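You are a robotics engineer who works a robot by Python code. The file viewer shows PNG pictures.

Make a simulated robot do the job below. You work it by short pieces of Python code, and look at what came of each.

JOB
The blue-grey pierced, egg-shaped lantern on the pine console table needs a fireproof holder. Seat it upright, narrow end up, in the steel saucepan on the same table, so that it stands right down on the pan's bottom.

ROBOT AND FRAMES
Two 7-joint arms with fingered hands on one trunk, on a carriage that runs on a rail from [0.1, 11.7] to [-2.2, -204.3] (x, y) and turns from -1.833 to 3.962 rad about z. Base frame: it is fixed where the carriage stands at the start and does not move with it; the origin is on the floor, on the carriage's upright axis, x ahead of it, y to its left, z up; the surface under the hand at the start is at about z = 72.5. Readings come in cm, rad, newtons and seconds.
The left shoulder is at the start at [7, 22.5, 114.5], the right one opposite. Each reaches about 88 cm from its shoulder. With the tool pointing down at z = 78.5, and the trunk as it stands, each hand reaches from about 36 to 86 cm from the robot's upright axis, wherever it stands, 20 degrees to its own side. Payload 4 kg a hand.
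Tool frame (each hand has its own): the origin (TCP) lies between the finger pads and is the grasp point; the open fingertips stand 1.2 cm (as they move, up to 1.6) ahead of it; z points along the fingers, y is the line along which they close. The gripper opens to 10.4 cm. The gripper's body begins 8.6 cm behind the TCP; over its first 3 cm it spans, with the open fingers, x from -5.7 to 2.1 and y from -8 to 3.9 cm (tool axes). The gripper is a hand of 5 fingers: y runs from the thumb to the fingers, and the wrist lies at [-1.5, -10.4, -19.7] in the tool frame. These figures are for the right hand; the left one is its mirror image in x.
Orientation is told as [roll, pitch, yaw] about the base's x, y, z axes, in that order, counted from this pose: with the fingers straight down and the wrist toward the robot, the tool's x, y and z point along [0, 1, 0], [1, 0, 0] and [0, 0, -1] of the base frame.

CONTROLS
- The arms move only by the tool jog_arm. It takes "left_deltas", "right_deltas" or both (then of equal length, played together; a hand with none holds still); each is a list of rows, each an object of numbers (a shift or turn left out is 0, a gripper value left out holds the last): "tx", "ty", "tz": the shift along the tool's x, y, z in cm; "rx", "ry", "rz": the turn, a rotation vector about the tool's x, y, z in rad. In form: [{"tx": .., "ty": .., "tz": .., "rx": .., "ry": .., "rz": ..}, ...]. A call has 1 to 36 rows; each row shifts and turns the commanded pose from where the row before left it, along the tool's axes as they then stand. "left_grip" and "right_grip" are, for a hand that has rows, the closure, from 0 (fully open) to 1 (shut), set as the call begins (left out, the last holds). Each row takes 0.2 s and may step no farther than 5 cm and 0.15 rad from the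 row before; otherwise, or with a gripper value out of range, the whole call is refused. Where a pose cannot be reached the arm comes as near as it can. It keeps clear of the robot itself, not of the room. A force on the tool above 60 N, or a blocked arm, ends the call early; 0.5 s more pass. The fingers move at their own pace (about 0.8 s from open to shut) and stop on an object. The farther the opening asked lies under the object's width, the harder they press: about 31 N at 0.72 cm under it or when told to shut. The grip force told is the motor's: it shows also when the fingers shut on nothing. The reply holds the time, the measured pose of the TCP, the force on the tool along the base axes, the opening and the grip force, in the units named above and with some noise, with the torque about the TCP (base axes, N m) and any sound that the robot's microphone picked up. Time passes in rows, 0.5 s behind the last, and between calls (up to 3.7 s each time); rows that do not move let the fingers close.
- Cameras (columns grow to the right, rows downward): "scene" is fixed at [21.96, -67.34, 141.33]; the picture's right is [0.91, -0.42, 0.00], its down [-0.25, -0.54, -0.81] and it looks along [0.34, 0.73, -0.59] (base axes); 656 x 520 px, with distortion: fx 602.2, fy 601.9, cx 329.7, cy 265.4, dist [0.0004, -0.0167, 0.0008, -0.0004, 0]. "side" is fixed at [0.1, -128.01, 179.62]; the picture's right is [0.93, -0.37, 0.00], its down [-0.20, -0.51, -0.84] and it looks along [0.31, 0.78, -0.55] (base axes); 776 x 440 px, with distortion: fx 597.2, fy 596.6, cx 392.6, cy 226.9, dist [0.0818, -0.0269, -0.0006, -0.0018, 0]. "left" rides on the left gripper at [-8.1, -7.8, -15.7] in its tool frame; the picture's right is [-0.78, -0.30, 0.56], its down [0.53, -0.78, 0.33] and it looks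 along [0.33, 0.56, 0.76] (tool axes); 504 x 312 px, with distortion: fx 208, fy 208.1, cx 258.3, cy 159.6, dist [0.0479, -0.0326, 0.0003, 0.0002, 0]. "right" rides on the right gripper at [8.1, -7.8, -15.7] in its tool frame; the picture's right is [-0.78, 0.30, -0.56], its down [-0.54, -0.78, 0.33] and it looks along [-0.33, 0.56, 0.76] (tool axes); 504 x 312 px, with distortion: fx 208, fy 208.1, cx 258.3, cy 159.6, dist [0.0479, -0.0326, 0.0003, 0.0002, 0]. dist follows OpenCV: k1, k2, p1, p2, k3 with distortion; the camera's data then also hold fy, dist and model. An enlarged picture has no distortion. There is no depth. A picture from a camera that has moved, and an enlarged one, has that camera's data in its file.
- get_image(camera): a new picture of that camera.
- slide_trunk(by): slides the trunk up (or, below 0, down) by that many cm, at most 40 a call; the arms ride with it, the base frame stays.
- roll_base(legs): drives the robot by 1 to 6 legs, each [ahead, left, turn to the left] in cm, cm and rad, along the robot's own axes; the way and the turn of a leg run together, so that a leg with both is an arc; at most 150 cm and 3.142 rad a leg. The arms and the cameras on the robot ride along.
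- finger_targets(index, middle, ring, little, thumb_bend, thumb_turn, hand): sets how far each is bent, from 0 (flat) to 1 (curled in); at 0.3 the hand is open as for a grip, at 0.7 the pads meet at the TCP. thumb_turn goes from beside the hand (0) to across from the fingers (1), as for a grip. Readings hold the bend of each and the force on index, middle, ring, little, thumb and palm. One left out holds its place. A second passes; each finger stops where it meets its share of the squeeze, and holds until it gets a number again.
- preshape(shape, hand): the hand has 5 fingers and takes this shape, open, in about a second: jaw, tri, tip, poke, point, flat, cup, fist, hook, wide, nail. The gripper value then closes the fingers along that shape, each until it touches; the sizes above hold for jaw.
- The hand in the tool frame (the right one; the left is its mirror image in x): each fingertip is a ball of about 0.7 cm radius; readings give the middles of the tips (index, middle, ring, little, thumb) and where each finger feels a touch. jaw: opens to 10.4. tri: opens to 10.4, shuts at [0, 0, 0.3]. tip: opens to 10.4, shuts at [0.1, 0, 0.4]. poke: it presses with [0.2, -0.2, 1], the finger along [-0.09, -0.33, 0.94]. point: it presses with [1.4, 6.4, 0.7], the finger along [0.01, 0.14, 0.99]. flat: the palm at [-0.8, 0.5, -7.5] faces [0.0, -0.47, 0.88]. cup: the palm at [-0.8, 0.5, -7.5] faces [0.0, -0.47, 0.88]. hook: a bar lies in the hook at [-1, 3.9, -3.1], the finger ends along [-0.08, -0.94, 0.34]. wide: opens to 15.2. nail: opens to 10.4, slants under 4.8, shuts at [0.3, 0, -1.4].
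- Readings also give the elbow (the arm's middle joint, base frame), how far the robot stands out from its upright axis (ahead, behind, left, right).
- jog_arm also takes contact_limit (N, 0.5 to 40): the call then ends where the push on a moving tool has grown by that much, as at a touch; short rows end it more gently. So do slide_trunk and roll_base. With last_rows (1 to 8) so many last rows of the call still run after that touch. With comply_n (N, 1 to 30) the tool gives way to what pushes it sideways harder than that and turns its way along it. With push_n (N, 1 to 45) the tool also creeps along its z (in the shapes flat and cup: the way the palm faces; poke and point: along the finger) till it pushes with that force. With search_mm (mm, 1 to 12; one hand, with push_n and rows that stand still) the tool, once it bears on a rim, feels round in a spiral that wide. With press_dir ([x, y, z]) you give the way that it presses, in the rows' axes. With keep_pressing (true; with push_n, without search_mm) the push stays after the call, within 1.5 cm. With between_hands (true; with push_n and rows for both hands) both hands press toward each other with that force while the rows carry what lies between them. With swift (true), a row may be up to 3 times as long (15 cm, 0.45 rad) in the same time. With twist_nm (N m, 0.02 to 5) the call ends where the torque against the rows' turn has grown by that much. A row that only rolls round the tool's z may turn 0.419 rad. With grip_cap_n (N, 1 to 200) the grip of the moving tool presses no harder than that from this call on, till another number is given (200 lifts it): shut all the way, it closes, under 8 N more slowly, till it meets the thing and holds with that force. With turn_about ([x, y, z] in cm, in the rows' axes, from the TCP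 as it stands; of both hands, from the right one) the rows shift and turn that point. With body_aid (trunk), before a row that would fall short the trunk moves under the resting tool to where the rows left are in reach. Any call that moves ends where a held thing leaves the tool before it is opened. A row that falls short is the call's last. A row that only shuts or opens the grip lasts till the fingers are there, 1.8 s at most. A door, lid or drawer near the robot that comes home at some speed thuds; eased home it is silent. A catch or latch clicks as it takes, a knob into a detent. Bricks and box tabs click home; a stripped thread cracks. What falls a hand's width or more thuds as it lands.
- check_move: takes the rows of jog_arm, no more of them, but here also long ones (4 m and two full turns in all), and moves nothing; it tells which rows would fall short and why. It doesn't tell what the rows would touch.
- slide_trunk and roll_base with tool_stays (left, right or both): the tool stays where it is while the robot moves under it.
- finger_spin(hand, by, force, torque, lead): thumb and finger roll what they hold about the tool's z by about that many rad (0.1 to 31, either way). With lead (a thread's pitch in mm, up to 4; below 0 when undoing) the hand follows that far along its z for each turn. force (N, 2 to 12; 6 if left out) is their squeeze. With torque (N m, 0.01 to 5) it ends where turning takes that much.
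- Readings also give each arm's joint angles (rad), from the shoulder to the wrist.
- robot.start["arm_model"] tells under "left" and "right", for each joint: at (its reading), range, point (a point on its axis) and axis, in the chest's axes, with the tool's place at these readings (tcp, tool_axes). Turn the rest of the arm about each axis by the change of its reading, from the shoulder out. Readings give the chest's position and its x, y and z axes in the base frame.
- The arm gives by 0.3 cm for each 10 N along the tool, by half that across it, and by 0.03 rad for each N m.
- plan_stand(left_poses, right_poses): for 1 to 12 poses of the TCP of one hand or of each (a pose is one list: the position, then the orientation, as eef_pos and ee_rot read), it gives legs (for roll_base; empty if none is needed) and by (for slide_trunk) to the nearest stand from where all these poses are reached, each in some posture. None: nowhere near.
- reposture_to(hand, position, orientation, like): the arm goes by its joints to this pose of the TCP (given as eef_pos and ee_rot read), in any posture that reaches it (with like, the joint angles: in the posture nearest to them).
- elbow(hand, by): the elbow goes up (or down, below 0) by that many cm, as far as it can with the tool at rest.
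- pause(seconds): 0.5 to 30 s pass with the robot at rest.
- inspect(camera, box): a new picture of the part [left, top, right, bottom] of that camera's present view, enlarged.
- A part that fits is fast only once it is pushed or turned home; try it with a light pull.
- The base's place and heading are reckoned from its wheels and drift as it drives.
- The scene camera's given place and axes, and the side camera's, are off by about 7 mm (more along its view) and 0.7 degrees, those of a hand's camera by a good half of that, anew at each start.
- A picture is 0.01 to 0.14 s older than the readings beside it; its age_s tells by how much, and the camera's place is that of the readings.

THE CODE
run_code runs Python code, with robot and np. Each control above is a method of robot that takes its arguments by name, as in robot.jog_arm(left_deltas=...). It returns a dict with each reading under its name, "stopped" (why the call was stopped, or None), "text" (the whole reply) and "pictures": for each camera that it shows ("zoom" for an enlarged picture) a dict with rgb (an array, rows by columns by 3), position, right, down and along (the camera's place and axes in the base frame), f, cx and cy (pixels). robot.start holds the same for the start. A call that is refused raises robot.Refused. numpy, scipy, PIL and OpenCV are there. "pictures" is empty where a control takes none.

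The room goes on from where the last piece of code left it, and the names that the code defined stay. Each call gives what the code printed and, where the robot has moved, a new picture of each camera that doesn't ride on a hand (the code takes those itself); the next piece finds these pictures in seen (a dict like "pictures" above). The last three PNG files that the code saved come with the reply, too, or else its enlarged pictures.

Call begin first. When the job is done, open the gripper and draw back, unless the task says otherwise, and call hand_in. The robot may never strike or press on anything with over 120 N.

Request:
begin()

```text
The code runs in /workdir/runs/start0.
time_s: 0.0
left_eef_pos: [48.93, 38.82, 98.01]
left_ee_rot: [-0.001, 0.0, 0.0]
left_ft_force: [1.0, 0.0, 0.5]
left_moment: [0.0, -0.01, -0.03]
left_gripper_width: 10.37
left_gripper_force: 0.0
left_shape: jaw
left_bend: [0.3, 0.3, 0.3, 0.3, 0.3, 0.97]
left_finger forces: [0.1, 0.0, 0.0, 0.0, 0.0, 0.1]
left_fingertips: [[-0.58, 5.75, 0.29], [1.06, 5.88, 0.41], [2.84, 5.92, -0.05], [4.24, 5.74, -1.92], [0.07, -5.85, 0.14]]
left_joint angles: [0.379, 0.948, 0.11, 2.1, 0.953, -1.703, 0.367]
left_elbow: [15.99, 50.31, 97.01]
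right_eef_pos: [61.75, -13.47, 111.04]
right_ee_rot: [-0.002, 0.0, 0.001]
right_ft_force: [0.4, -0.2, 0.2]
right_moment: [0.0, -0.02, 0.0]
right_gripper_width: 10.34
right_gripper_force: 0.1
right_shape: jaw
right_bend: [0.3, 0.3, 0.3, 0.3, 0.3, 0.97]
right_finger forces: [0.0, 0.1, 0.0, 0.1, 0.0, 0.1]
right_fingertips: [[0.63, 5.8, 0.28], [-1.01, 5.86, 0.37], [-2.79, 5.83, 0.03], [-4.29, 5.67, -1.9], [-0.03, -5.91, 0.2]]
right_joint angles: [1.452, 0.487, -0.883, 1.642, 0.909, -1.824, 0.831]
right_elbow: [37.6, -37.31, 112.37]
trunk travel left (down, up): [-64.0, 30.0]
robot x, y, heading: [0.04, -0.22, 0.003]
stands out: [69.4, 22.8, 58.1, 226.4]
chest position: [-0.05, -0.04, 114.46]
chest axes: [[1.0, 0.0, 0.0], [0.0, 1.0, 0.0], [0.0, 0.0, 1.0]]
at 0 s; pictures: scene, side
```

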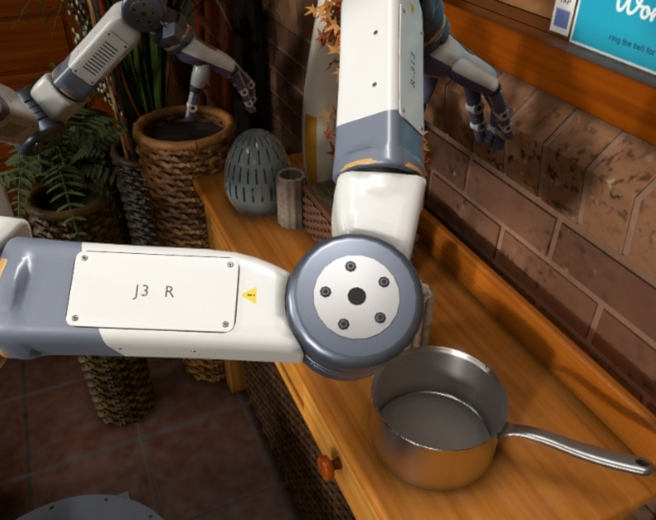

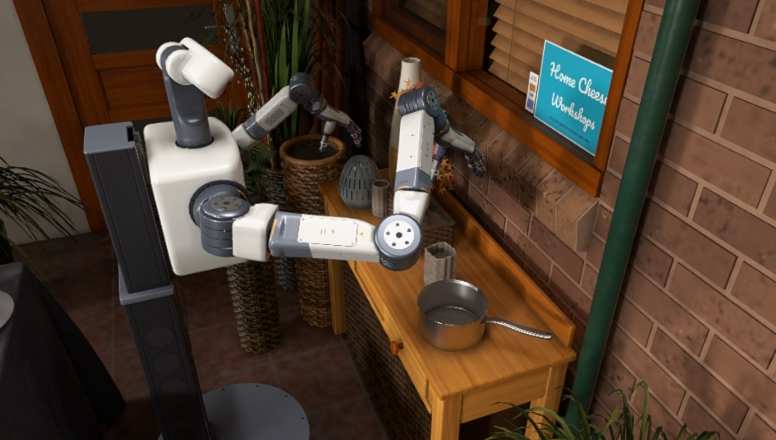

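```python
from PIL import Image
import json
def sv(p,name,s=1):
    im=Image.fromarray(np.asarray(p['rgb']).astype(np.uint8))
    if s!=1: im=im.resize((int(im.width*s),int(im.height*s)),Image.LANCZOS)
    im.save(name)
print(robot.start.keys())
print(robot.start['arm_model'])
L=robot.get_image(camera='left'); R=robot.get_image(camera='right')
print(L['text'])
print({k:v for k,v in L['pictures']['left'].items() if k!='rgb'})
sv(L['pictures']['left'],'l.png',2); sv(R['pictures']['right'],'r.png',2)
z=robot.inspect(camera='scene',box=[180,100,360,245]); sv(z['pictures']['zoom'],'z.png')
print({k:v for k,v in z['pictures']['zoom'].items() if k!='rgb'}, z['pictures']['zoom']['rgb'].shape)
```

```text
dict_keys(['stopped', 'text', 'time_s', 'left_eef_pos', 'left_ee_rot', 'left_ft_force', 'left_moment', 'left_gripper_width', 'left_gripper_force', 'left_shape', 'left_bend', 'left_finger forces', 'left_fingertips', 'left_joint angles', 'left_elbow', 'right_eef_pos', 'right_ee_rot', 'right_ft_force', 'right_moment', 'right_gripper_width', 'right_gripper_force', 'right_shape', 'right_bend', 'right_finger forces', 'right_fingertips', 'right_joint angles', 'right_elbow', 'trunk travel left (down, up)', 'robot x, y, heading', 'stands out', 'chest position', 'chest axes', 'pictures', 'arm_model'])
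{'left': {'at': [0.37909, 0.94789, 0.10943, 2.09998, 0.95225, -1.70309, 0.36617], 'range': [[-1.15192, 2.96706], [-0.40143, 2.56563], [-2.56563, 2.56563], [0.03491, 2.51327], [-2.86234, 2.86234], [-2.00713, 2.00713], [-3.00197, 3.00197]], 'point': [[7.0, 15.5, 0.0], [7.0, 22.5, 0.0], [9.2, 30.78, -5.53], [16.12, 50.24, -17.53], [24.15, 48.07, -11.22], [38.51, 40.35, 3.19], [41.81, 40.35, -1.21]], 'axis': [[0.0, -1.0, 0.0], [0.929, 0.0, 0.3701], [-0.2159, -0.8122, 0.5419], [0.4003, -0.5799, -0.7096], [-0.6598, 0.355, -0.6623], [-0.286, -0.9337, -0.2155], [-0.6017, 0.0, 0.7987]], 'slides': [False, False, False, False, False, False, False], 'tcp': [48.95, 38.85, -16.54], 'tool_axes': [[0.0, 1.0, 0.0], [1.0, 0.0, -0.0002], [-0.0002, 0.0, -1.0]]}, 'right': {'at': [1.45124, 0.48712, -0.88366, 1.64218, 0.90862, -1.82317, 0.83008], 'range': [[-1.15192, 2.96706], [-0.40143, 2.56563], [-2.56563, 2.56563], [0.03491, 2.51327], [-2.86234, 2.86234], [-2.00713, 2.00713], [-3.00197, 3.00197]], 'point': [[7.0, -15.5, 0.0], [7.0, -22.5, 0.0], [15.95, -27.28, -1.07], [37.7, -37.05, -2.41], [43.31, -30.57, 3.54], [51.39, -15.01, 16.43], [54.7, -15.01, 12.04]], 'axis': [[0.0, -1.0, 0.0], [-0.1192, 0.0, -0.9929], [0.8774, -0.4681, -0.1053], [-0.2027, -0.5605, 0.803], [0.3712, 0.7148, 0.5926], [0.5901, -0.6744, 0.4439], [0.6016, 0.0006, -0.7988]], 'slides': [False, False, False, False, False, False, False], 'tcp': [61.83, -13.5, -3.3], 'tool_axes': [[-0.0008, 1.0, 0.0002], [1.0, 0.0008, -0.0003], [-0.0003, 0.0002, -1.0]]}}
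taken
{'position': array([ 41.35,  30.81, 113.61]), 'right': array([-0.2972, -0.7765, -0.5556]), 'down': array([-0.7767,  0.5351, -0.3323]), 'along': array([ 0.5553,  0.3328, -0.7621]), 'f': 208.0, 'cx': 258.3, 'cy': 159.6, 'fy': 208.1, 'dist': array([ 0.0479, -0.0326,  0.0003,  0.0002,  0.    ]), 'model': 'radial', 'age_s': 0.026}
{'position': array([ 21.96, -67.34, 141.33]), 'right': array([ 0.9089, -0.4171,  0.    ]), 'down': array([-0.2471, -0.5383, -0.8057]), 'along': array([ 0.3361,  0.7323, -0.5923]), 'f': 2159.6, 'cx': 542.0, 'cy': 594.0, 'age_s': 0.121} (521, 656, 3)
at 0 s; pictures: l.png, r.png, z.png
```

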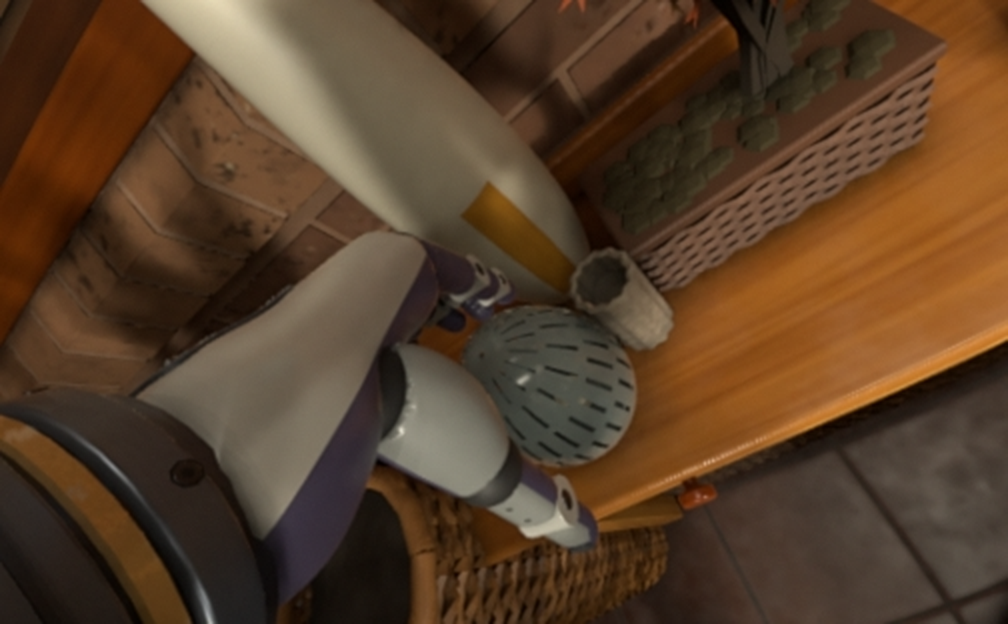

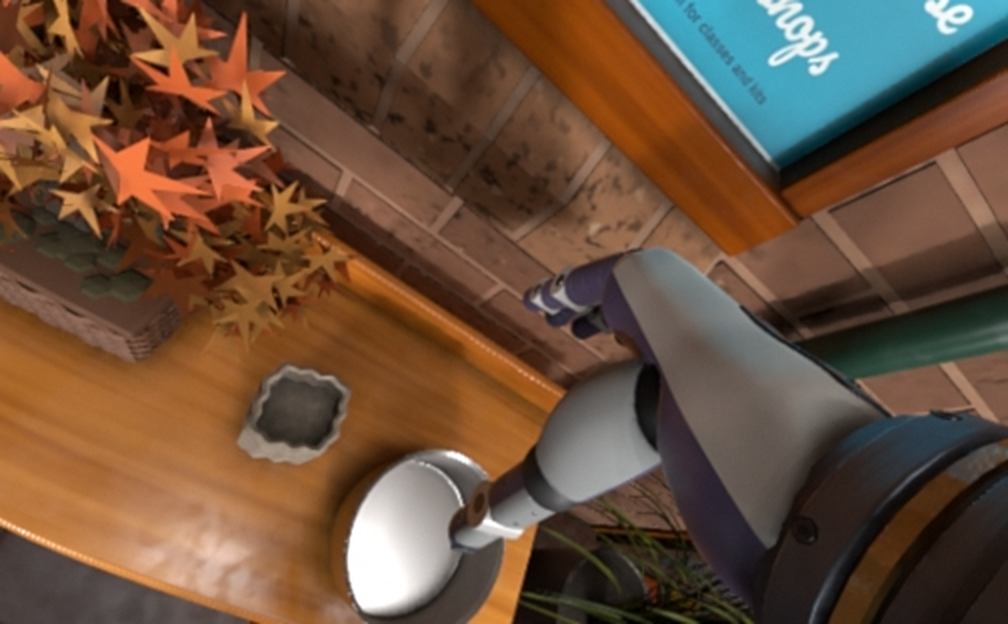

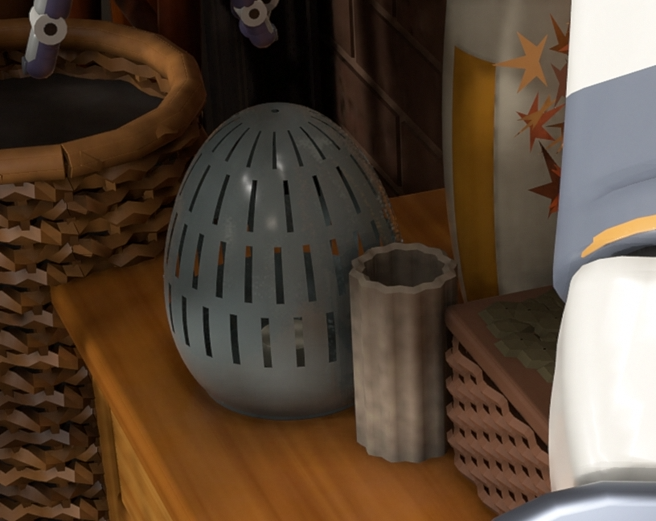

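```python
import cv2
from scipy.spatial.transform import Rotation as Rot
def ray(p,u,v):
    x=(u-p['cx'])/p['f']; y=(v-p['cy'])/p.get('fy',p['f'])
    if 'dist' in p and p['dist'] is not None:
        K=np.array([[p['f'],0,p['cx']],[0,p.get('fy',p['f']),p['cy']],[0,0,1]])
        x,y=cv2.undistortPoints(np.array([[[u,v]]],float),K,np.array(p['dist'],float))[0,0]
    d=x*np.array(p['right'])+y*np.array(p['down'])+np.array(p['along'])
    return np.array(p['position'],float), d/np.linalg.norm(d)
def onz(p,u,v,z):
    o,d=ray(p,u,v); return o+d*(z-o[2])/d[2]
def proj(p,X):
    X=np.atleast_2d(X)-np.array(p['position'])
    c=np.stack([X@p['right'],X@p['down'],X@p['along']],1)
    K=np.array([[p['f'],0,p['cx']],[0,p.get('fy',p['f']),p['cy']],[0,0,1]])
    d=np.array(p['dist'],float) if 'dist' in p else np.zeros(5)
    return cv2.projectPoints(c,np.zeros(3),np.zeros(3),K,d)[0][:,0]
def tri(*rs):
    A=np.zeros((3,3));b=np.zeros(3)
    for o,d in rs:
        M=np.eye(3)-np.outer(d,d);A+=M;b+=M@o
    X=np.linalg.solve(A,b)
    return X,[round(float(np.linalg.norm(np.cross(X-o,d))),2) for o,d in rs]
Z1=z['pictures']['zoom']
Z2=robot.inspect(camera='side',box=[310,135,440,225])['pictures']['zoom']; sv(Z2,'z2.png')
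Z3=robot.inspect(camera='side',box=[400,235,580,365])['pictures']['zoom']; sv(Z3,'z3.png')
Z4=robot.inspect(camera='scene',box=[355,310,656,510])['pictures']['zoom']; sv(Z4,'z4.png')
L0=L['pictures']['left'];R0=R['pictures']['right']
```

```text
at 0 s; pictures: z2.png, z3.png, z4.png
```

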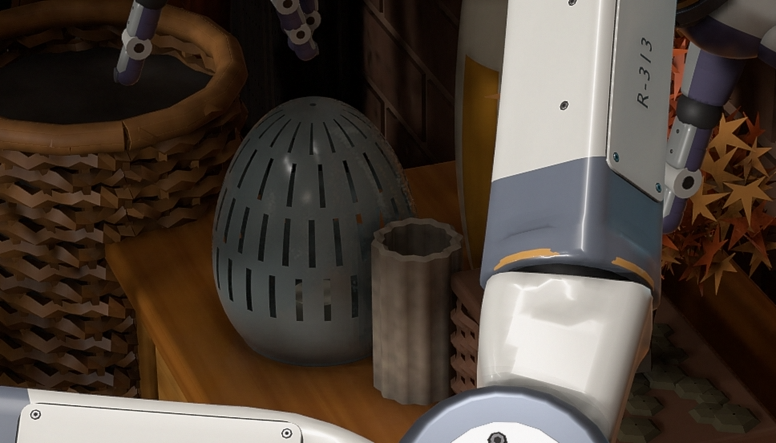

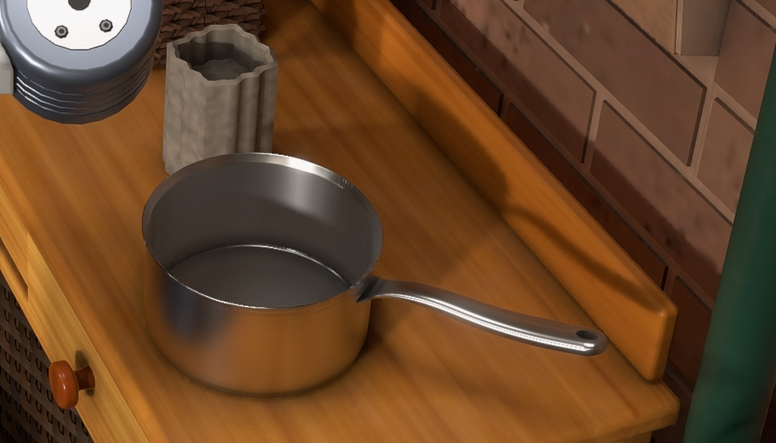

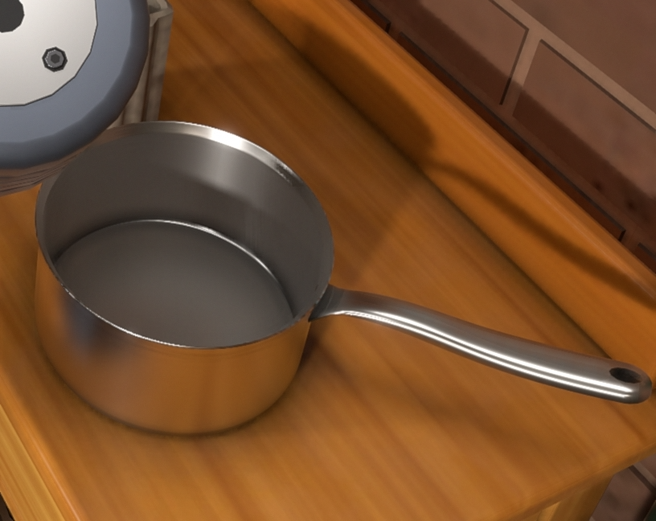

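```python
from scipy.optimize import least_squares
print('apex',tri(ray(Z1,275,110),ray(Z2,312,104)), tri(ray(Z1,275,110),ray(Z2,312,104),ray(L0,478/2,355/2)))
print('small vase top',tri(ray(Z1,403,265),ray(Z2,417,238),ray(L0,602/2,280/2)))
print('handle hole',tri(ray(Z3,587,335),ray(Z4,625,375)))
def fitcirc(obs,x0,fixz=None):
    def res(x):
        r=[]
        zz=x[2] if fixz is None else fixz
        for p,pts in obs:
            for u,v in pts:
                P=onz(p,u,v,zz); r.append(np.hypot(*(P[:2]-x[:2]))-x[3])
        return r
    s=least_squares(res,x0); return s.x.round(2),np.abs(s.fun).max().round(2)
rim3=[(142,228),(160,183),(210,158),(260,153),(320,165),(365,195),(383,238),(365,279),(320,302),(270,309),(200,296),(160,266)]
rim4=[(36,215),(50,178),(160,121),(220,130),(280,163),(320,205),(335,255),(322,300),(270,338),(210,348),(140,337),(70,293)]
print(fitcirc([(Z3,rim3),(Z4,rim4)],[55,-30,82,9]))
for zz in (80,81,82,83):
    print(zz,fitcirc([(Z3,rim3)],[55,-30,82,9],zz),fitcirc([(Z4,rim4)],[55,-30,82,9],zz))
bot3=[(165,362),(200,385),(260,396),(320,385),(355,360)]
bot4=[(50,365),(100,412),(180,434),(250,422),(295,380)]
print(fitcirc([(Z3,bot3)],[55,-30,82,9],72.5),fitcirc([(Z4,bot4)],[55,-30,82,9],72.5))
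print('table corner',onz(Z1,52,290,72.5),onz(Z2,106,247,72.5), tri(ray(Z1,52,290),ray(Z2,106,247)))
print('lantern base',onz(Z1,285,419,72.5),onz(Z2,320,367,72.5))
print('vase base',onz(Z1,402,462,72.5),onz(Z2,415,405,72.5))
zl=robot.inspect(camera='left',box=[200,100,360,250])['pictures']['zoom']; sv(zl,'zl.png',2); print(zl['rgb'].shape)
```

```text
apex (array([54.33340691, 36.97464532, 93.89199069]), [0.19, 0.19]) (array([57.05062954, 44.85512996, 90.21841104]), [0.45, 0.33, 0.52])
small vase top (array([60.83443324, 35.10552626, 83.97340046]), [0.46, 0.35, 0.35])
handle hole (array([ 74.00230223, -43.12692051,  80.10144874]), [0.03, 0.03])
(array([ 58.24, -23.72,  79.67,   9.06]), np.float64(0.3))
80 (array([ 58.12, -24.06,  83.55,   9.05]), np.float64(0.13)) (array([ 57.97, -23.96,  69.12,   8.99]), np.float64(0.22))
81 (array([ 57.53, -25.1 ,  94.87,   8.96]), np.float64(0.13)) (array([ 57.39, -24.67,  69.12,   8.85]), np.float64(0.21))
82 (array([ 56.95, -26.14,  82.  ,   8.86]), np.float64(0.13)) (array([ 56.8 , -25.37,  82.  ,   8.7 ]), np.float64(0.21))
83 (array([ 56.37, -27.19,  82.  ,   8.77]), np.float64(0.13)) (array([ 56.21, -26.08,  75.8 ,   8.55]), np.float64(0.21))
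(array([ 57.24, -25.23,  81.31,   8.71]), np.float64(0.08)) (array([ 57.32, -24.51,  82.  ,   8.69]), np.float64(0.05))
table corner [45.62652207 62.40678104 72.5       ] [45.96412903 61.27523899 72.5       ] (array([43.4381275 , 50.66630485, 78.61670873]), [0.11, 0.11])
lantern base [54.34481198 40.48134996 72.5       ] [55.15194312 39.06188224 72.5       ]
vase base [59.00567197 33.07361404 72.5       ] [59.54702999 31.93232067 72.5       ]
(313, 504, 3)
at 0 s; pictures: zl.png
```

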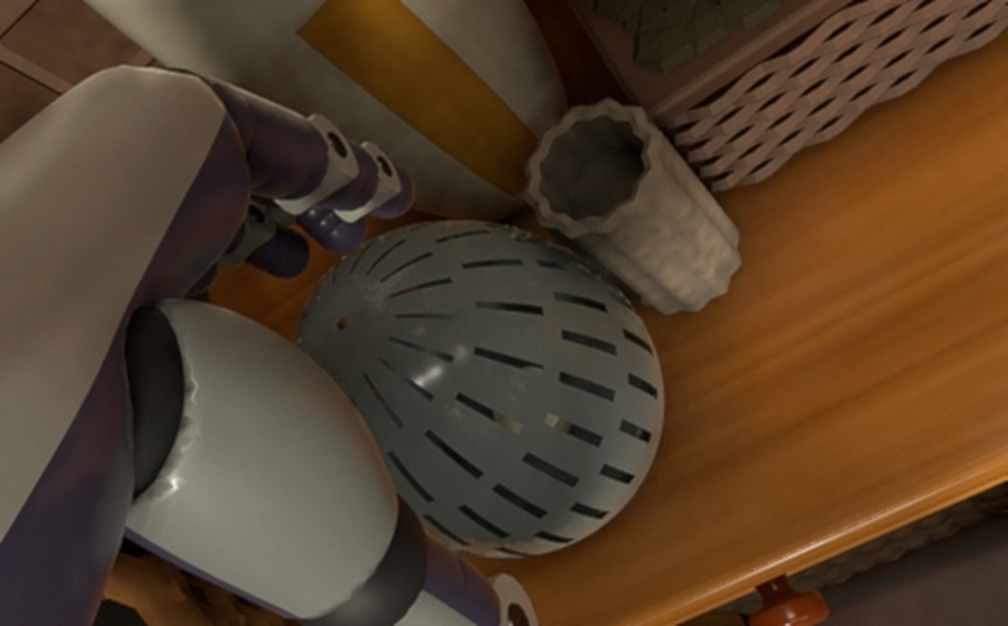

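```python
apex,e=tri(ray(Z1,275,110),ray(Z2,312,104),ray(zl,342/2,324/2)); print(apex,e)
print(tri(ray(Z1,275,110),ray(zl,342/2,324/2)),tri(ray(Z2,312,104),ray(zl,342/2,324/2)))
Z5=robot.inspect(camera='scene',box=[200,118,320,228])['pictures']['zoom']; sv(Z5,'z5.png',1.5); print(Z5['rgb'].shape)
```

```text
[56.88485438 44.47773786 90.36487428] [0.4, 0.3, 0.4]
(array([56.70639894, 44.32006496, 90.70585183]), [0.35, 0.35]) (array([57.27973296, 44.73372392, 90.05661532]), [0.25, 0.25])
(521, 656, 3)
at 0 s; pictures: z5.png
```

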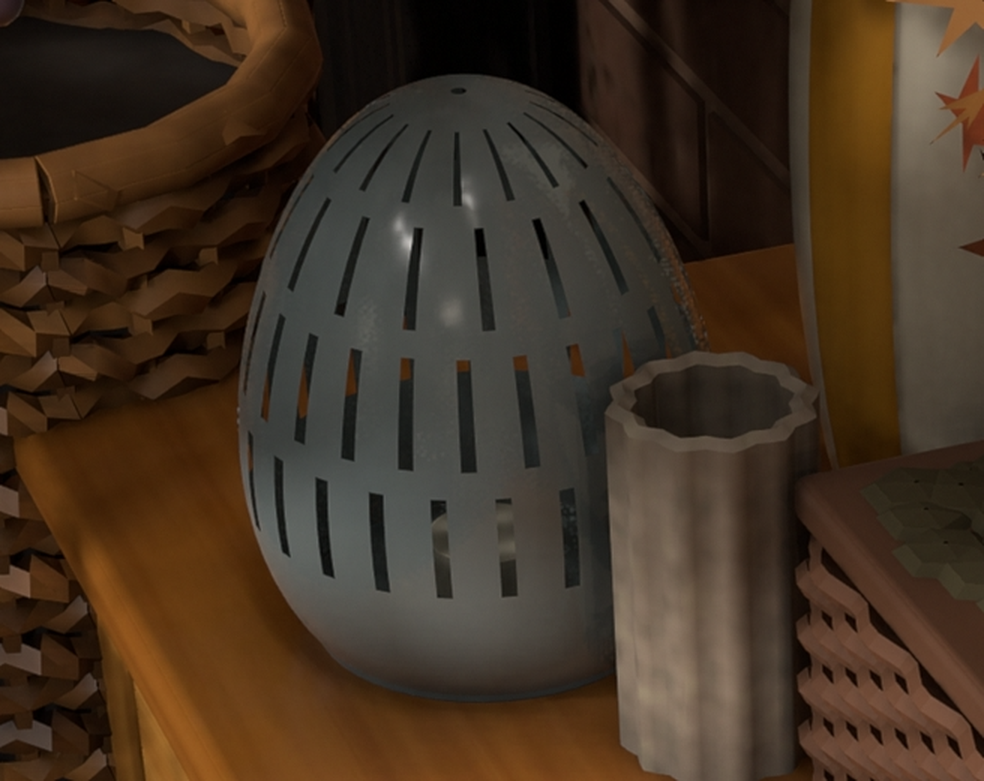

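```python
s5=np.array([(460,74),(410,83),(360,110),(320,153),(285,210),(258,280),(243,350),(238,420),(244,490),(265,563),(295,620),(325,652),(520,84),(570,111),(610,148),(650,203),(680,265),(700,330)])/1.5
base5=np.array([(345,670),(400,692),(480,702),(550,695),(605,678)])/1.5
sl=np.array([(300,335),(315,290),(350,253),(400,228),(460,220),(520,228),(640,312),(658,355),(664,405),(652,465),(620,510),(570,545),(520,557),(470,552)])/2
def prof(zz,q):
    R,h0,top,b,n=q
    up=np.clip((zz-h0)/(top-h0),0,1); lo=np.clip((h0-zz)/b,0,1)
    return np.where(zz>=h0,R*np.sqrt(np.clip(1-up**n,0,1)),R*np.sqrt(1-lo**2))
def sil(p,pts,c,q):
    r=[]
    zs=np.linspace(72.5,q[2],400); rr=prof(zs,q)
    for u,v in pts:
        o,d=ray(p,u,v)
        P=o+np.outer((zs-o[2])/d[2],d)
        r.append(np.min(np.hypot(P[:,0]-c[0],P[:,1]-c[1])-rr))
    return r
def res(x):
    q=x[4:]
    r=sil(Z5,s5,x[:2],q)+sil(zl,sl,x[2:4],q)
    for p,c,uv in ((Z5,x[:2],(458/1.5,91/1.5)),(zl,x[2:4],(171,162))):
        r+=list(onz(p,*uv,q[2])[:2]-c)
    rb=prof(np.array([72.5]),q)[0]
    for u,v in base5: r.append(np.hypot(*(onz(Z5,u,v,72.5)[:2]-x[:2]))-rb)
    r+=list(0.1*(x[:2]-x[2:4]))
    return r
s=least_squares(res,[57,44.5,57,44.5,7,79.5,90.3,9,2]); print(s.x.round(2),np.round(s.fun,2))
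Q=s.x[4:]
for zz in np.arange(72.5,90.6,1): print(zz, (2*prof(np.array([zz]),Q)).round(2))
```

```text
[56.72 45.7  57.72 44.89  7.33 78.06 89.93  9.11  1.94] [ 0.1   0.06  0.05 -0.04 -0.05 -0.02  0.03  0.07  0.06  0.07  0.1  -0.02
  0.12  0.1   0.05  0.01 -0.03 -0.09 -0.18 -0.01 -0.03 -0.02 -0.02  0.03
  0.06 -0.04 -0.11 -0.06 -0.09  0.01  0.03 -0.04  0.04 -0.22 -0.04  0.02
  0.01 -0.03  0.02  0.03  0.03 -0.1   0.08]
72.5 [11.6]
73.5 [12.68]
74.5 [13.49]
75.5 [14.06]
76.5 [14.44]
77.5 [14.62]
78.5 [14.64]
79.5 [14.53]
80.5 [14.31]
81.5 [13.98]
82.5 [13.52]
83.5 [12.94]
84.5 [12.21]
85.5 [11.31]
86.5 [10.19]
87.5 [8.78]
88.5 [6.88]
89.5 [3.84]
90.5 [0.]
at 0 s; pictures: none, as the robot has not moved
```

```python
R_base=np.array([[0,1,0],[1,0,0],[0,0,-1]],float).T
def Rm(rpy): return Rot.from_euler('xyz',rpy).as_matrix()@R_base
def show(r,h='left'):
    print('stopped',r['stopped'])
    for k in r:
        if k.startswith(h+'_') : print(' ',k,np.round(r[k],3).tolist() if not isinstance(r[k],(str,dict)) and r[k] is not None and k.find('touch')<0 else r[k])
r=robot.preshape(shape='wide',hand='left'); print(r['text'])
A=robot.inspect(camera='scene',box=[110,0,330,175])['pictures']['zoom']; sv(A,'a.png',1.5)
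B=robot.inspect(camera='side',box=[270,65,430,215])['pictures']['zoom']; sv(B,'b.png',1.5)
C=robot.get_image(camera='left')['pictures']['left']; sv(C,'c.png',2)
```

```text
time_s: 0.9
left_eef_pos: [48.93, 38.82, 98.02]
left_ee_rot: [-0.001, 0.0, 0.0]
left_ft_force: [0.0, -0.3, 0.1]
left_moment: [0.01, -0.01, 0.01]
left_gripper_width: 14.94
left_gripper_force: 0.1
left_shape: wide
left_bend: [0.15, 0.17, 0.16, 0.05, 0.0, 1.0]
left_finger forces: [0.0, 0.1, 0.0, 0.1, 0.0, 0.0]
left_fingertips: [[-0.59, 8.23, -1.4], [1.05, 8.18, -1.19], [2.78, 7.95, -1.34], [4.55, 7.31, -3.25], [0.04, -8.33, -1.41]]
left_joint angles: [0.379, 0.948, 0.11, 2.1, 0.953, -1.703, 0.367]
left_elbow: [15.99, 50.31, 97.01]
right_eef_pos: [61.75, -13.47, 111.05]
right_ee_rot: [-0.002, 0.0, 0.001]
right_ft_force: [0.4, 0.3, 0.5]
right_moment: [0.01, -0.01, 0.0]
right_gripper_width: 10.34
right_gripper_force: 0.1
right_shape: jaw
right_bend: [0.3, 0.3, 0.3, 0.3, 0.3, 0.97]
right_finger forces: [0.1, 0.1, 0.0, 0.0, 0.0, 0.0]
right_fingertips: [[0.63, 5.8, 0.28], [-1.01, 5.86, 0.37], [-2.79, 5.83, 0.03], [-4.29, 5.67, -1.9], [-0.03, -5.91, 0.2]]
right_joint angles: [1.452, 0.487, -0.883, 1.642, 0.909, -1.824, 0.831]
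right_elbow: [37.53, -36.95, 112.24]
trunk travel left (down, up): [-64.0, 30.0]
robot x, y, heading: [0.04, -0.22, 0.003]
stands out: [69.4, 22.8, 58.1, 226.4]
chest position: [-0.05, -0.04, 114.46]
chest axes: [[1.0, 0.0, 0.0], [0.0, 1.0, 0.0], [0.0, 0.0, 1.0]]
at 1 s; pictures: scene, side, a.png, b.png, c.png
```

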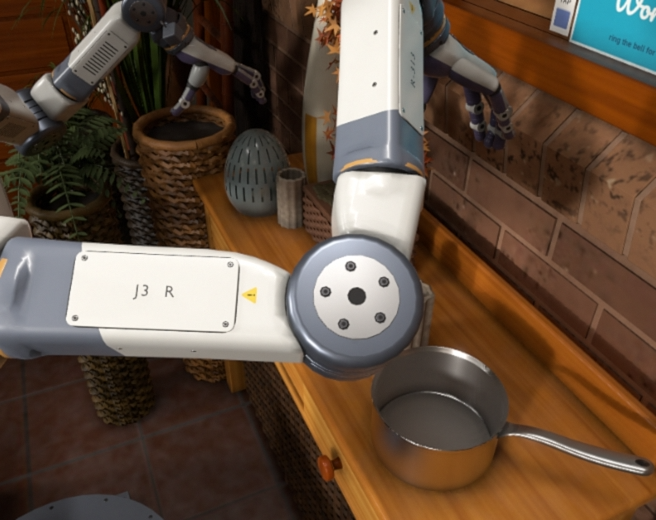

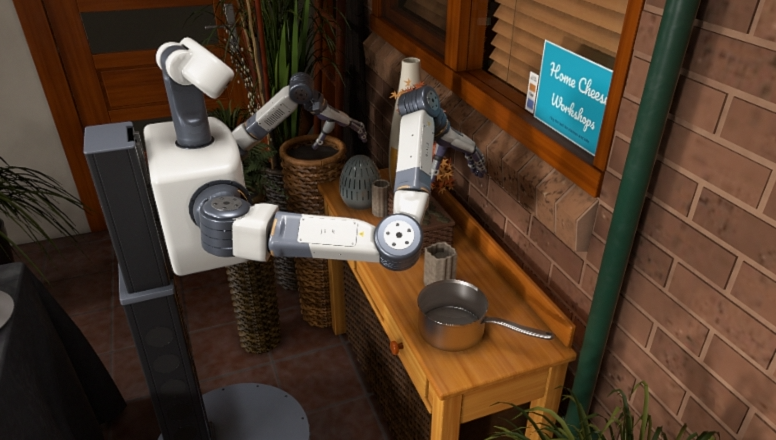

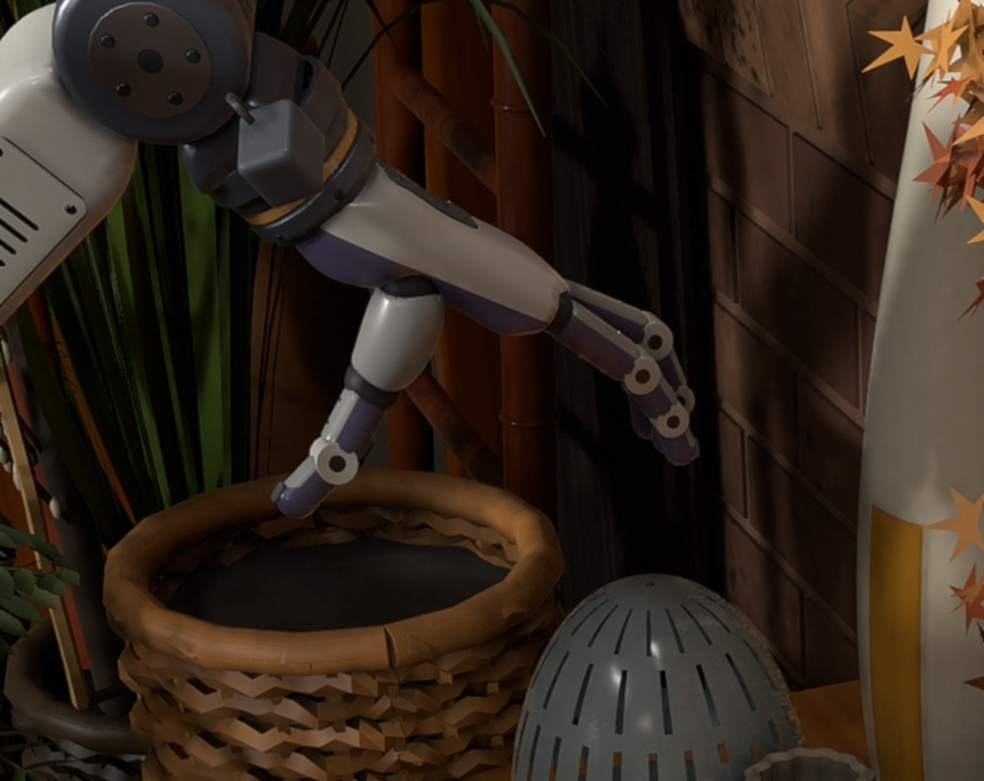

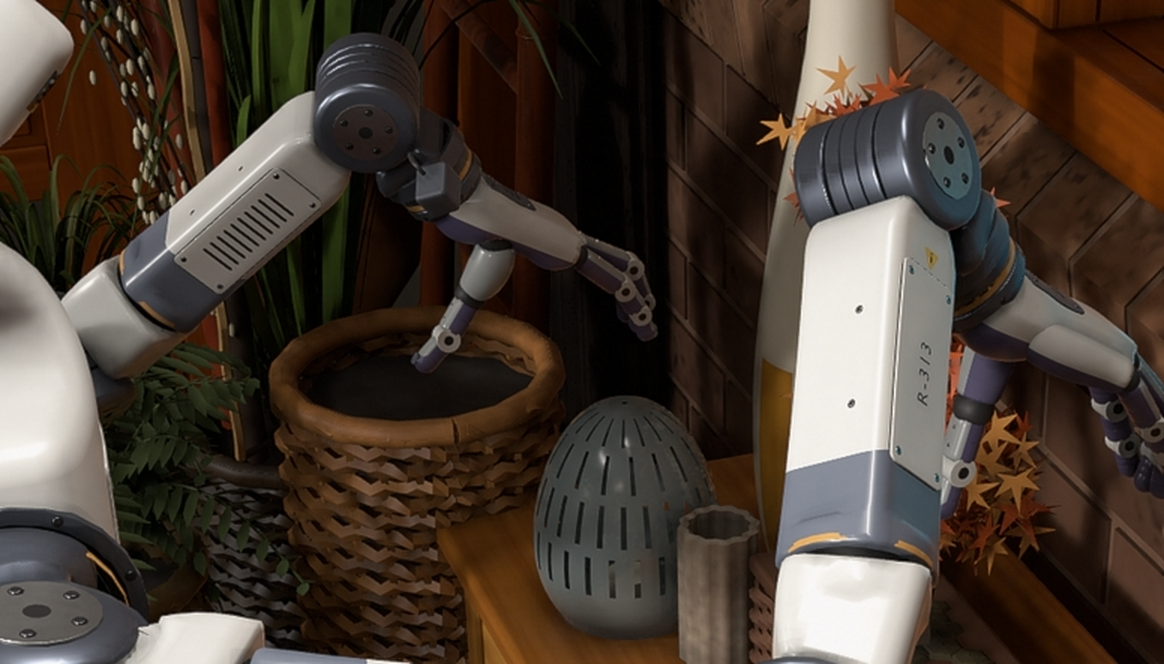

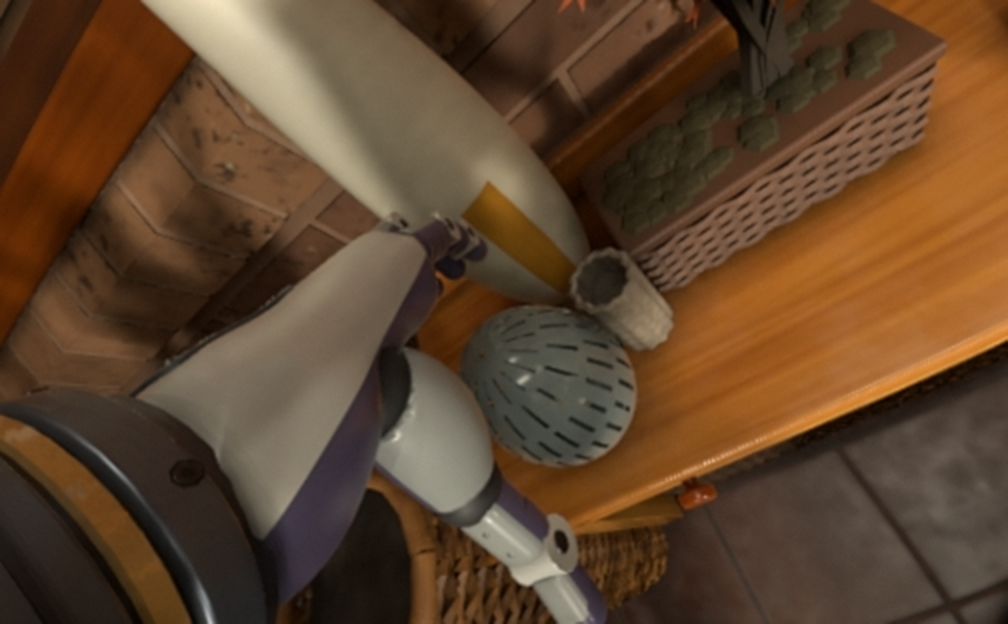

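```python
def ony(p,u,v,y):
    o,d=ray(p,u,v); return o+d*(y-o[1])/d[1]
T=np.array(r['left_eef_pos']);Rl=Rm(r['left_ee_rot'])
print(proj(A,T+np.array(r['left_fingertips'])@Rl.T)*1.5)
for n,(u,v),xx in [('thumb tip',(295,497),0),('thumb IP',(337,463),-0.8),('th in1',(322,503),0),('th in2',(372,440),0),('th in3',(395,400),0),('th in4',(430,365),0),('th in5',(444,310),0),('palm1',(450,305),-1),('palm2',(480,322),-1),('palm3',(510,334),-1),('palm4',(548,332),-1),('ix1',(575,352),-0.8),('ix2',(620,385),-0.8),('ix3',(652,425),-0.7),('ix tip',(682,450),-0.6),('PIP',(642,376),-1.5),('DIP',(674,421),-1.4)]:
    P=ony(A,u/1.5,v/1.5,38.82+xx); print(n,((P-T)@Rl).round(1))
# tall vase
Z6=robot.inspect(camera='side',box=[340,40,480,230])['pictures']['zoom']; sv(Z6,'z6.png',1.5); print(Z6['rgb'].shape)
```

```text
[[697.61761099 437.48031021]
 [683.8864014  429.69972871]
 [665.27873573 413.96713254]
 [634.74421604 359.94014509]
 [307.5859678  494.58458027]]
thumb tip [-0.  -8.8 -1.4]
thumb IP [-0.8 -7.1 -2.8]
th in1 [-0.  -7.8 -1. ]
th in2 [-0.  -5.4 -3.3]
th in3 [-0.  -4.3 -4.7]
th in4 [-0.  -2.7 -5.9]
th in5 [-0.  -1.8 -8. ]
palm1 [-1.  -1.8 -8.5]
palm2 [-1.  -0.7 -7.7]
palm3 [-1.   0.5 -7.1]
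palm4 [-1.   2.  -6.9]
ix1 [-0.8  3.2 -5.9]
ix2 [-0.8  4.9 -4.2]
ix3 [-0.7  6.2 -2.3]
ix tip [-0.6  7.5 -1. ]
PIP [-1.5  5.7 -4.7]
DIP [-1.4  7.  -2.6]
(443, 776, 3)
at 1 s; pictures: z6.png
```

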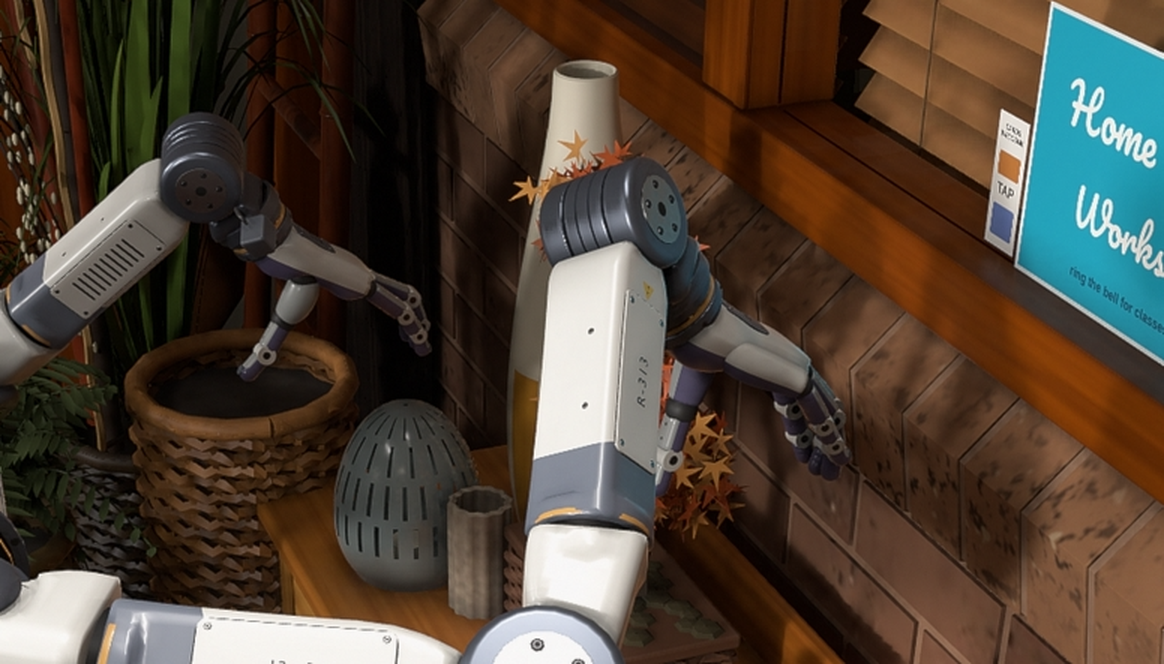

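```python
S={'r':r}
def st():
    S['r']=robot.pause(seconds=0.5); return S['r']
def pose(h,r=None):
    r=r or S['r']; return np.array(r[h+'_eef_pos'],float),Rm(r[h+'_ee_rot'])
def rows_to(p0,R0,p1,R1,step=2.0,rstep=0.07):
    p1=np.array(p1,float)
    rv=Rot.from_matrix(R0.T@R1).as_rotvec()
    n=int(max(1,np.ceil(np.linalg.norm(p1-p0)/step),np.ceil(np.linalg.norm(rv)/rstep)))
    rows=[];Rc=R0.copy()
    for i in range(n):
        t=Rc.T@((p1-p0)/n); w=rv/n
        rows.append(dict(tx=float(t[0]),ty=float(t[1]),tz=float(t[2]),rx=float(w[0]),ry=float(w[1]),rz=float(w[2])))
        Rc=Rc@Rot.from_rotvec(w).as_matrix()
    return rows
def plan(h,wps,step=2.0,rstep=0.07):
    p,Rc=pose(h); rows=[]
    for pos,rpy in wps:
        R1=Rc if rpy is None else Rm(rpy)
        rows+=rows_to(p,Rc,pos,R1,step,rstep); p=np.array(pos,float);Rc=R1
    return rows
def go(h,wps,step=2.0,rstep=0.07,**kw):
    rows=plan(h,wps,step,rstep)
    for i in range(0,len(rows),36):
        r=robot.jog_arm(**{h+'_deltas':rows[i:i+36]},**kw); S['r']=r
        if r['stopped']: break
    brief(h); return r
def brief(h,r=None):
    r=r or S['r']
    print(h,'pos',r[h+'_eef_pos'],'rot',r[h+'_ee_rot'],'F',r[h+'_ft_force'],'M',r[h+'_moment'],'w',r[h+'_gripper_width'],'gf',r[h+'_gripper_force'],'ff',r[h+'_finger forces'],'elbow',r[h+'_elbow'],'stopped',r['stopped'])
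def chk(h,wps):
    rows=plan(h,wps,4.5,0.14); print(robot.check_move(**{h+'_deltas':rows})['text'])
side0=robot.start['pictures']['side']; scene0=robot.start['pictures']['scene']
print('black table',onz(side0,25,265,75),onz(side0,125,400,5))
print('table front',onz(side0,440,398,72.5),onz(side0,575,353,72.5))
print('pipe',onz(side0,590,330,72.5))
chk('right',[((42,-25,110),(0,0,0)),((32,-42,92),(0,0,-0.3))])
chk('right',[((42,-25,110),(0,0,0)),((30,-40,78),(0,0,-0.3))])
```

```text
black table [-44.9857142  41.6242147  75.       ] [-34.17351237  49.66245701   5.        ]
table front [ 44.69147258 -45.35284016  72.5       ] [ 81.77144915 -44.73169106  72.5       ]
pipe [ 90.36215168 -39.28411512  72.5       ]
right hand would fall short: row 9, 10, 11, 12 (row 9: joint 4 at its end (1 is at the shoulder); short by 3.0 cm and 0.035 rad; the last pose is in reach with the trunk moved by 5.0 cm; with body_aid the robot looks for a place from which the rows are in reach)
right fingertips at the last pose, as now bent (base frame): [[37.8, -43.1, 91.8], [37.4, -44.8, 91.7], [36.9, -46.4, 92.1], [36.3, -47.8, 94.0], [26.4, -40.2, 91.9]]
right hand would fall short: row 9, 10, 11, 12, 13, 14, 15 (row 9: joint 4 at its end (1 is at the shoulder); short by 4.0 cm and 0.035 rad; another posture of the arm reaches the last pose; with body_aid the robot looks for a place from which the rows are in reach)
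right fingertips at the last pose, as now bent (base frame): [[35.8, -41.1, 77.7], [35.4, -42.7, 77.6], [34.9, -44.4, 78.0], [34.2, -45.7, 79.9], [24.4, -38.2, 77.8]]
at 1 s; pictures: scene, side
```

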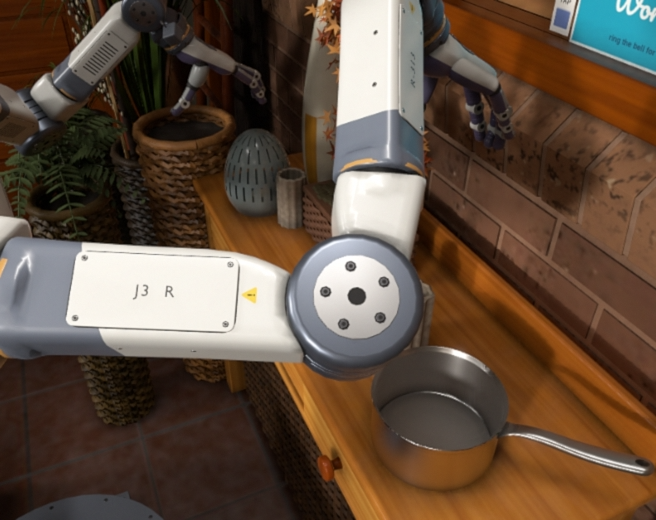

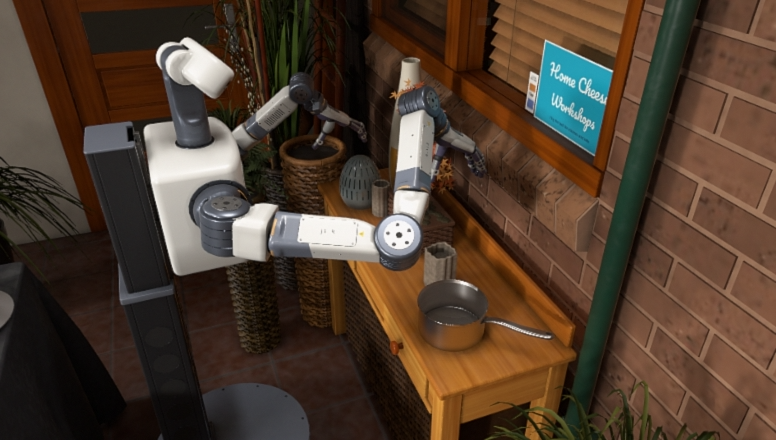

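```python
w=[((50,-30,108),(0,0,-0.3)),((30,-58,92),(0,0,-0.9))]
t=robot.check_move(right_deltas=plan('right',w,4.5,0.14))['text']; print(t)
if 'fall short' not in t:
    go('right',w,3,0.1)
    Rr=robot.get_image(camera='right')['pictures']['right']; sv(Rr,'r.png',2)
```

```text
every row is in reach
right fingertips at the last pose, as now bent (base frame): [[34.1, -62.2, 91.7], [32.9, -63.3, 91.6], [31.5, -64.4, 92.0], [30.2, -65.1, 93.9], [26.4, -53.4, 91.9]]
right pos [30.03, -58.35, 92.04] rot [0.001, 0.006, -0.899] F [0.8, -0.1, 0.5] M [-0.02, 0.0, 0.01] w 10.36 gf 0.1 ff [0.0, 0.0, 0.0, 0.0, 0.0, 0.1] elbow [-7.59, -52.19, 122.79] stopped None
at 6 s; pictures: scene, side, r.png
```

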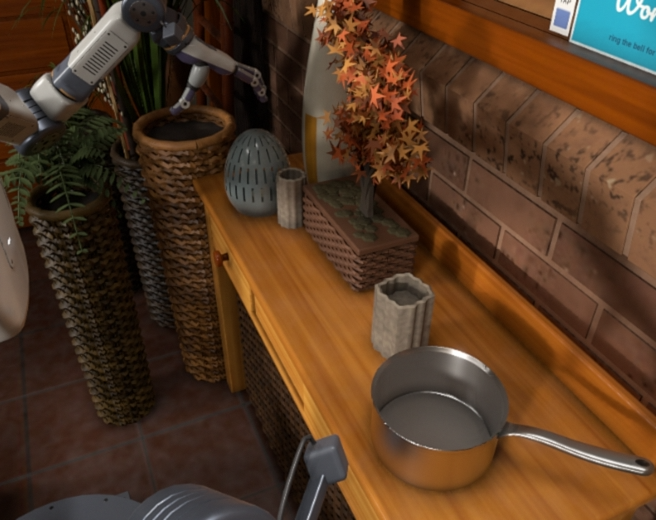

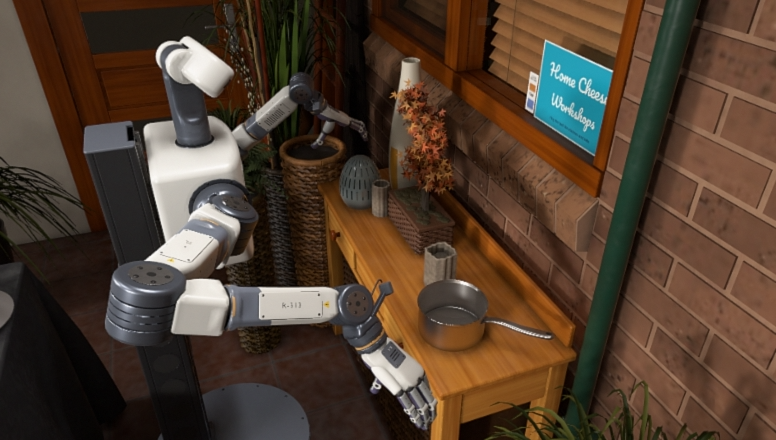

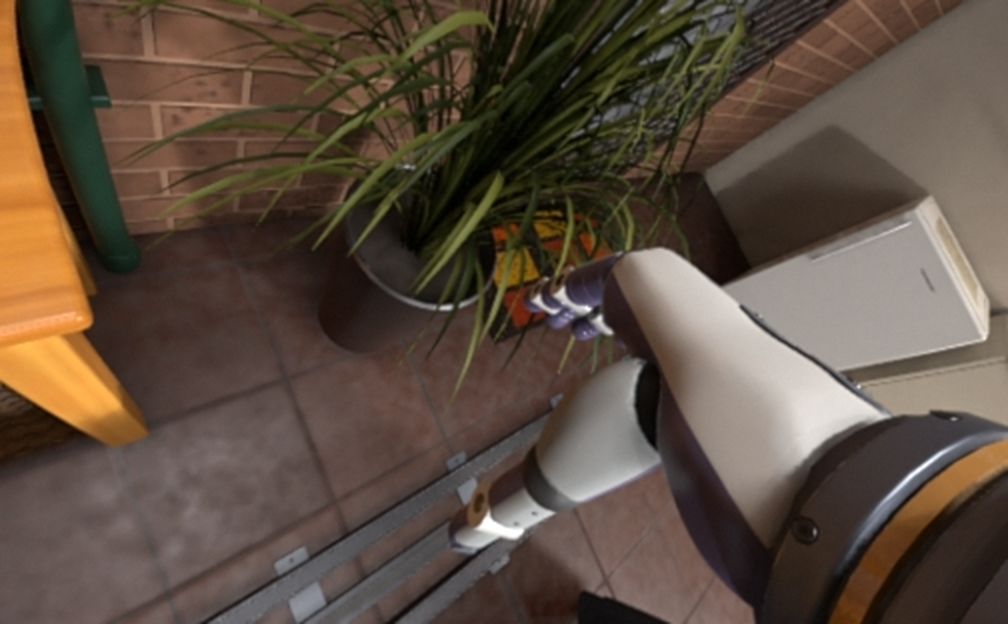

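```python
A=robot.inspect(camera='scene',box=[0,0,330,260])['pictures']['zoom']; sv(A,'a.png',1.5)
B=robot.inspect(camera='side',box=[180,30,480,260])['pictures']['zoom']; sv(B,'b.png',1.5)
sc=seen['scene'];sd=seen['side']
print('vase top',onz(sd,410.5,61,120),onz(sd,410.5,61,125))
print('fern pot',tri(ray(sc,66,197),ray(sd,238,215)))
chk('left',[((53,43,99),(0,0,0.6)),((57.4,45,99),(0,0,0.6)),((57.4,45,84),(0,0,0.6))])
```

```text
vase top [ 75.04133927  44.51914994 120.        ] [ 68.75642319  30.05008335 125.        ]
fern pot (array([16.2662243 , 39.49682375, 83.06484247]), [3.66, 3.66])
every row is in reach
left fingertips at the last pose, as now bent (base frame): [[64.6, 49.2, 85.5], [63.6, 50.6, 85.3], [62.7, 52.0, 85.7], [61.1, 53.0, 87.5], [50.5, 40.3, 85.5]]
at 6 s; pictures: scene, side, a.png, b.png
```

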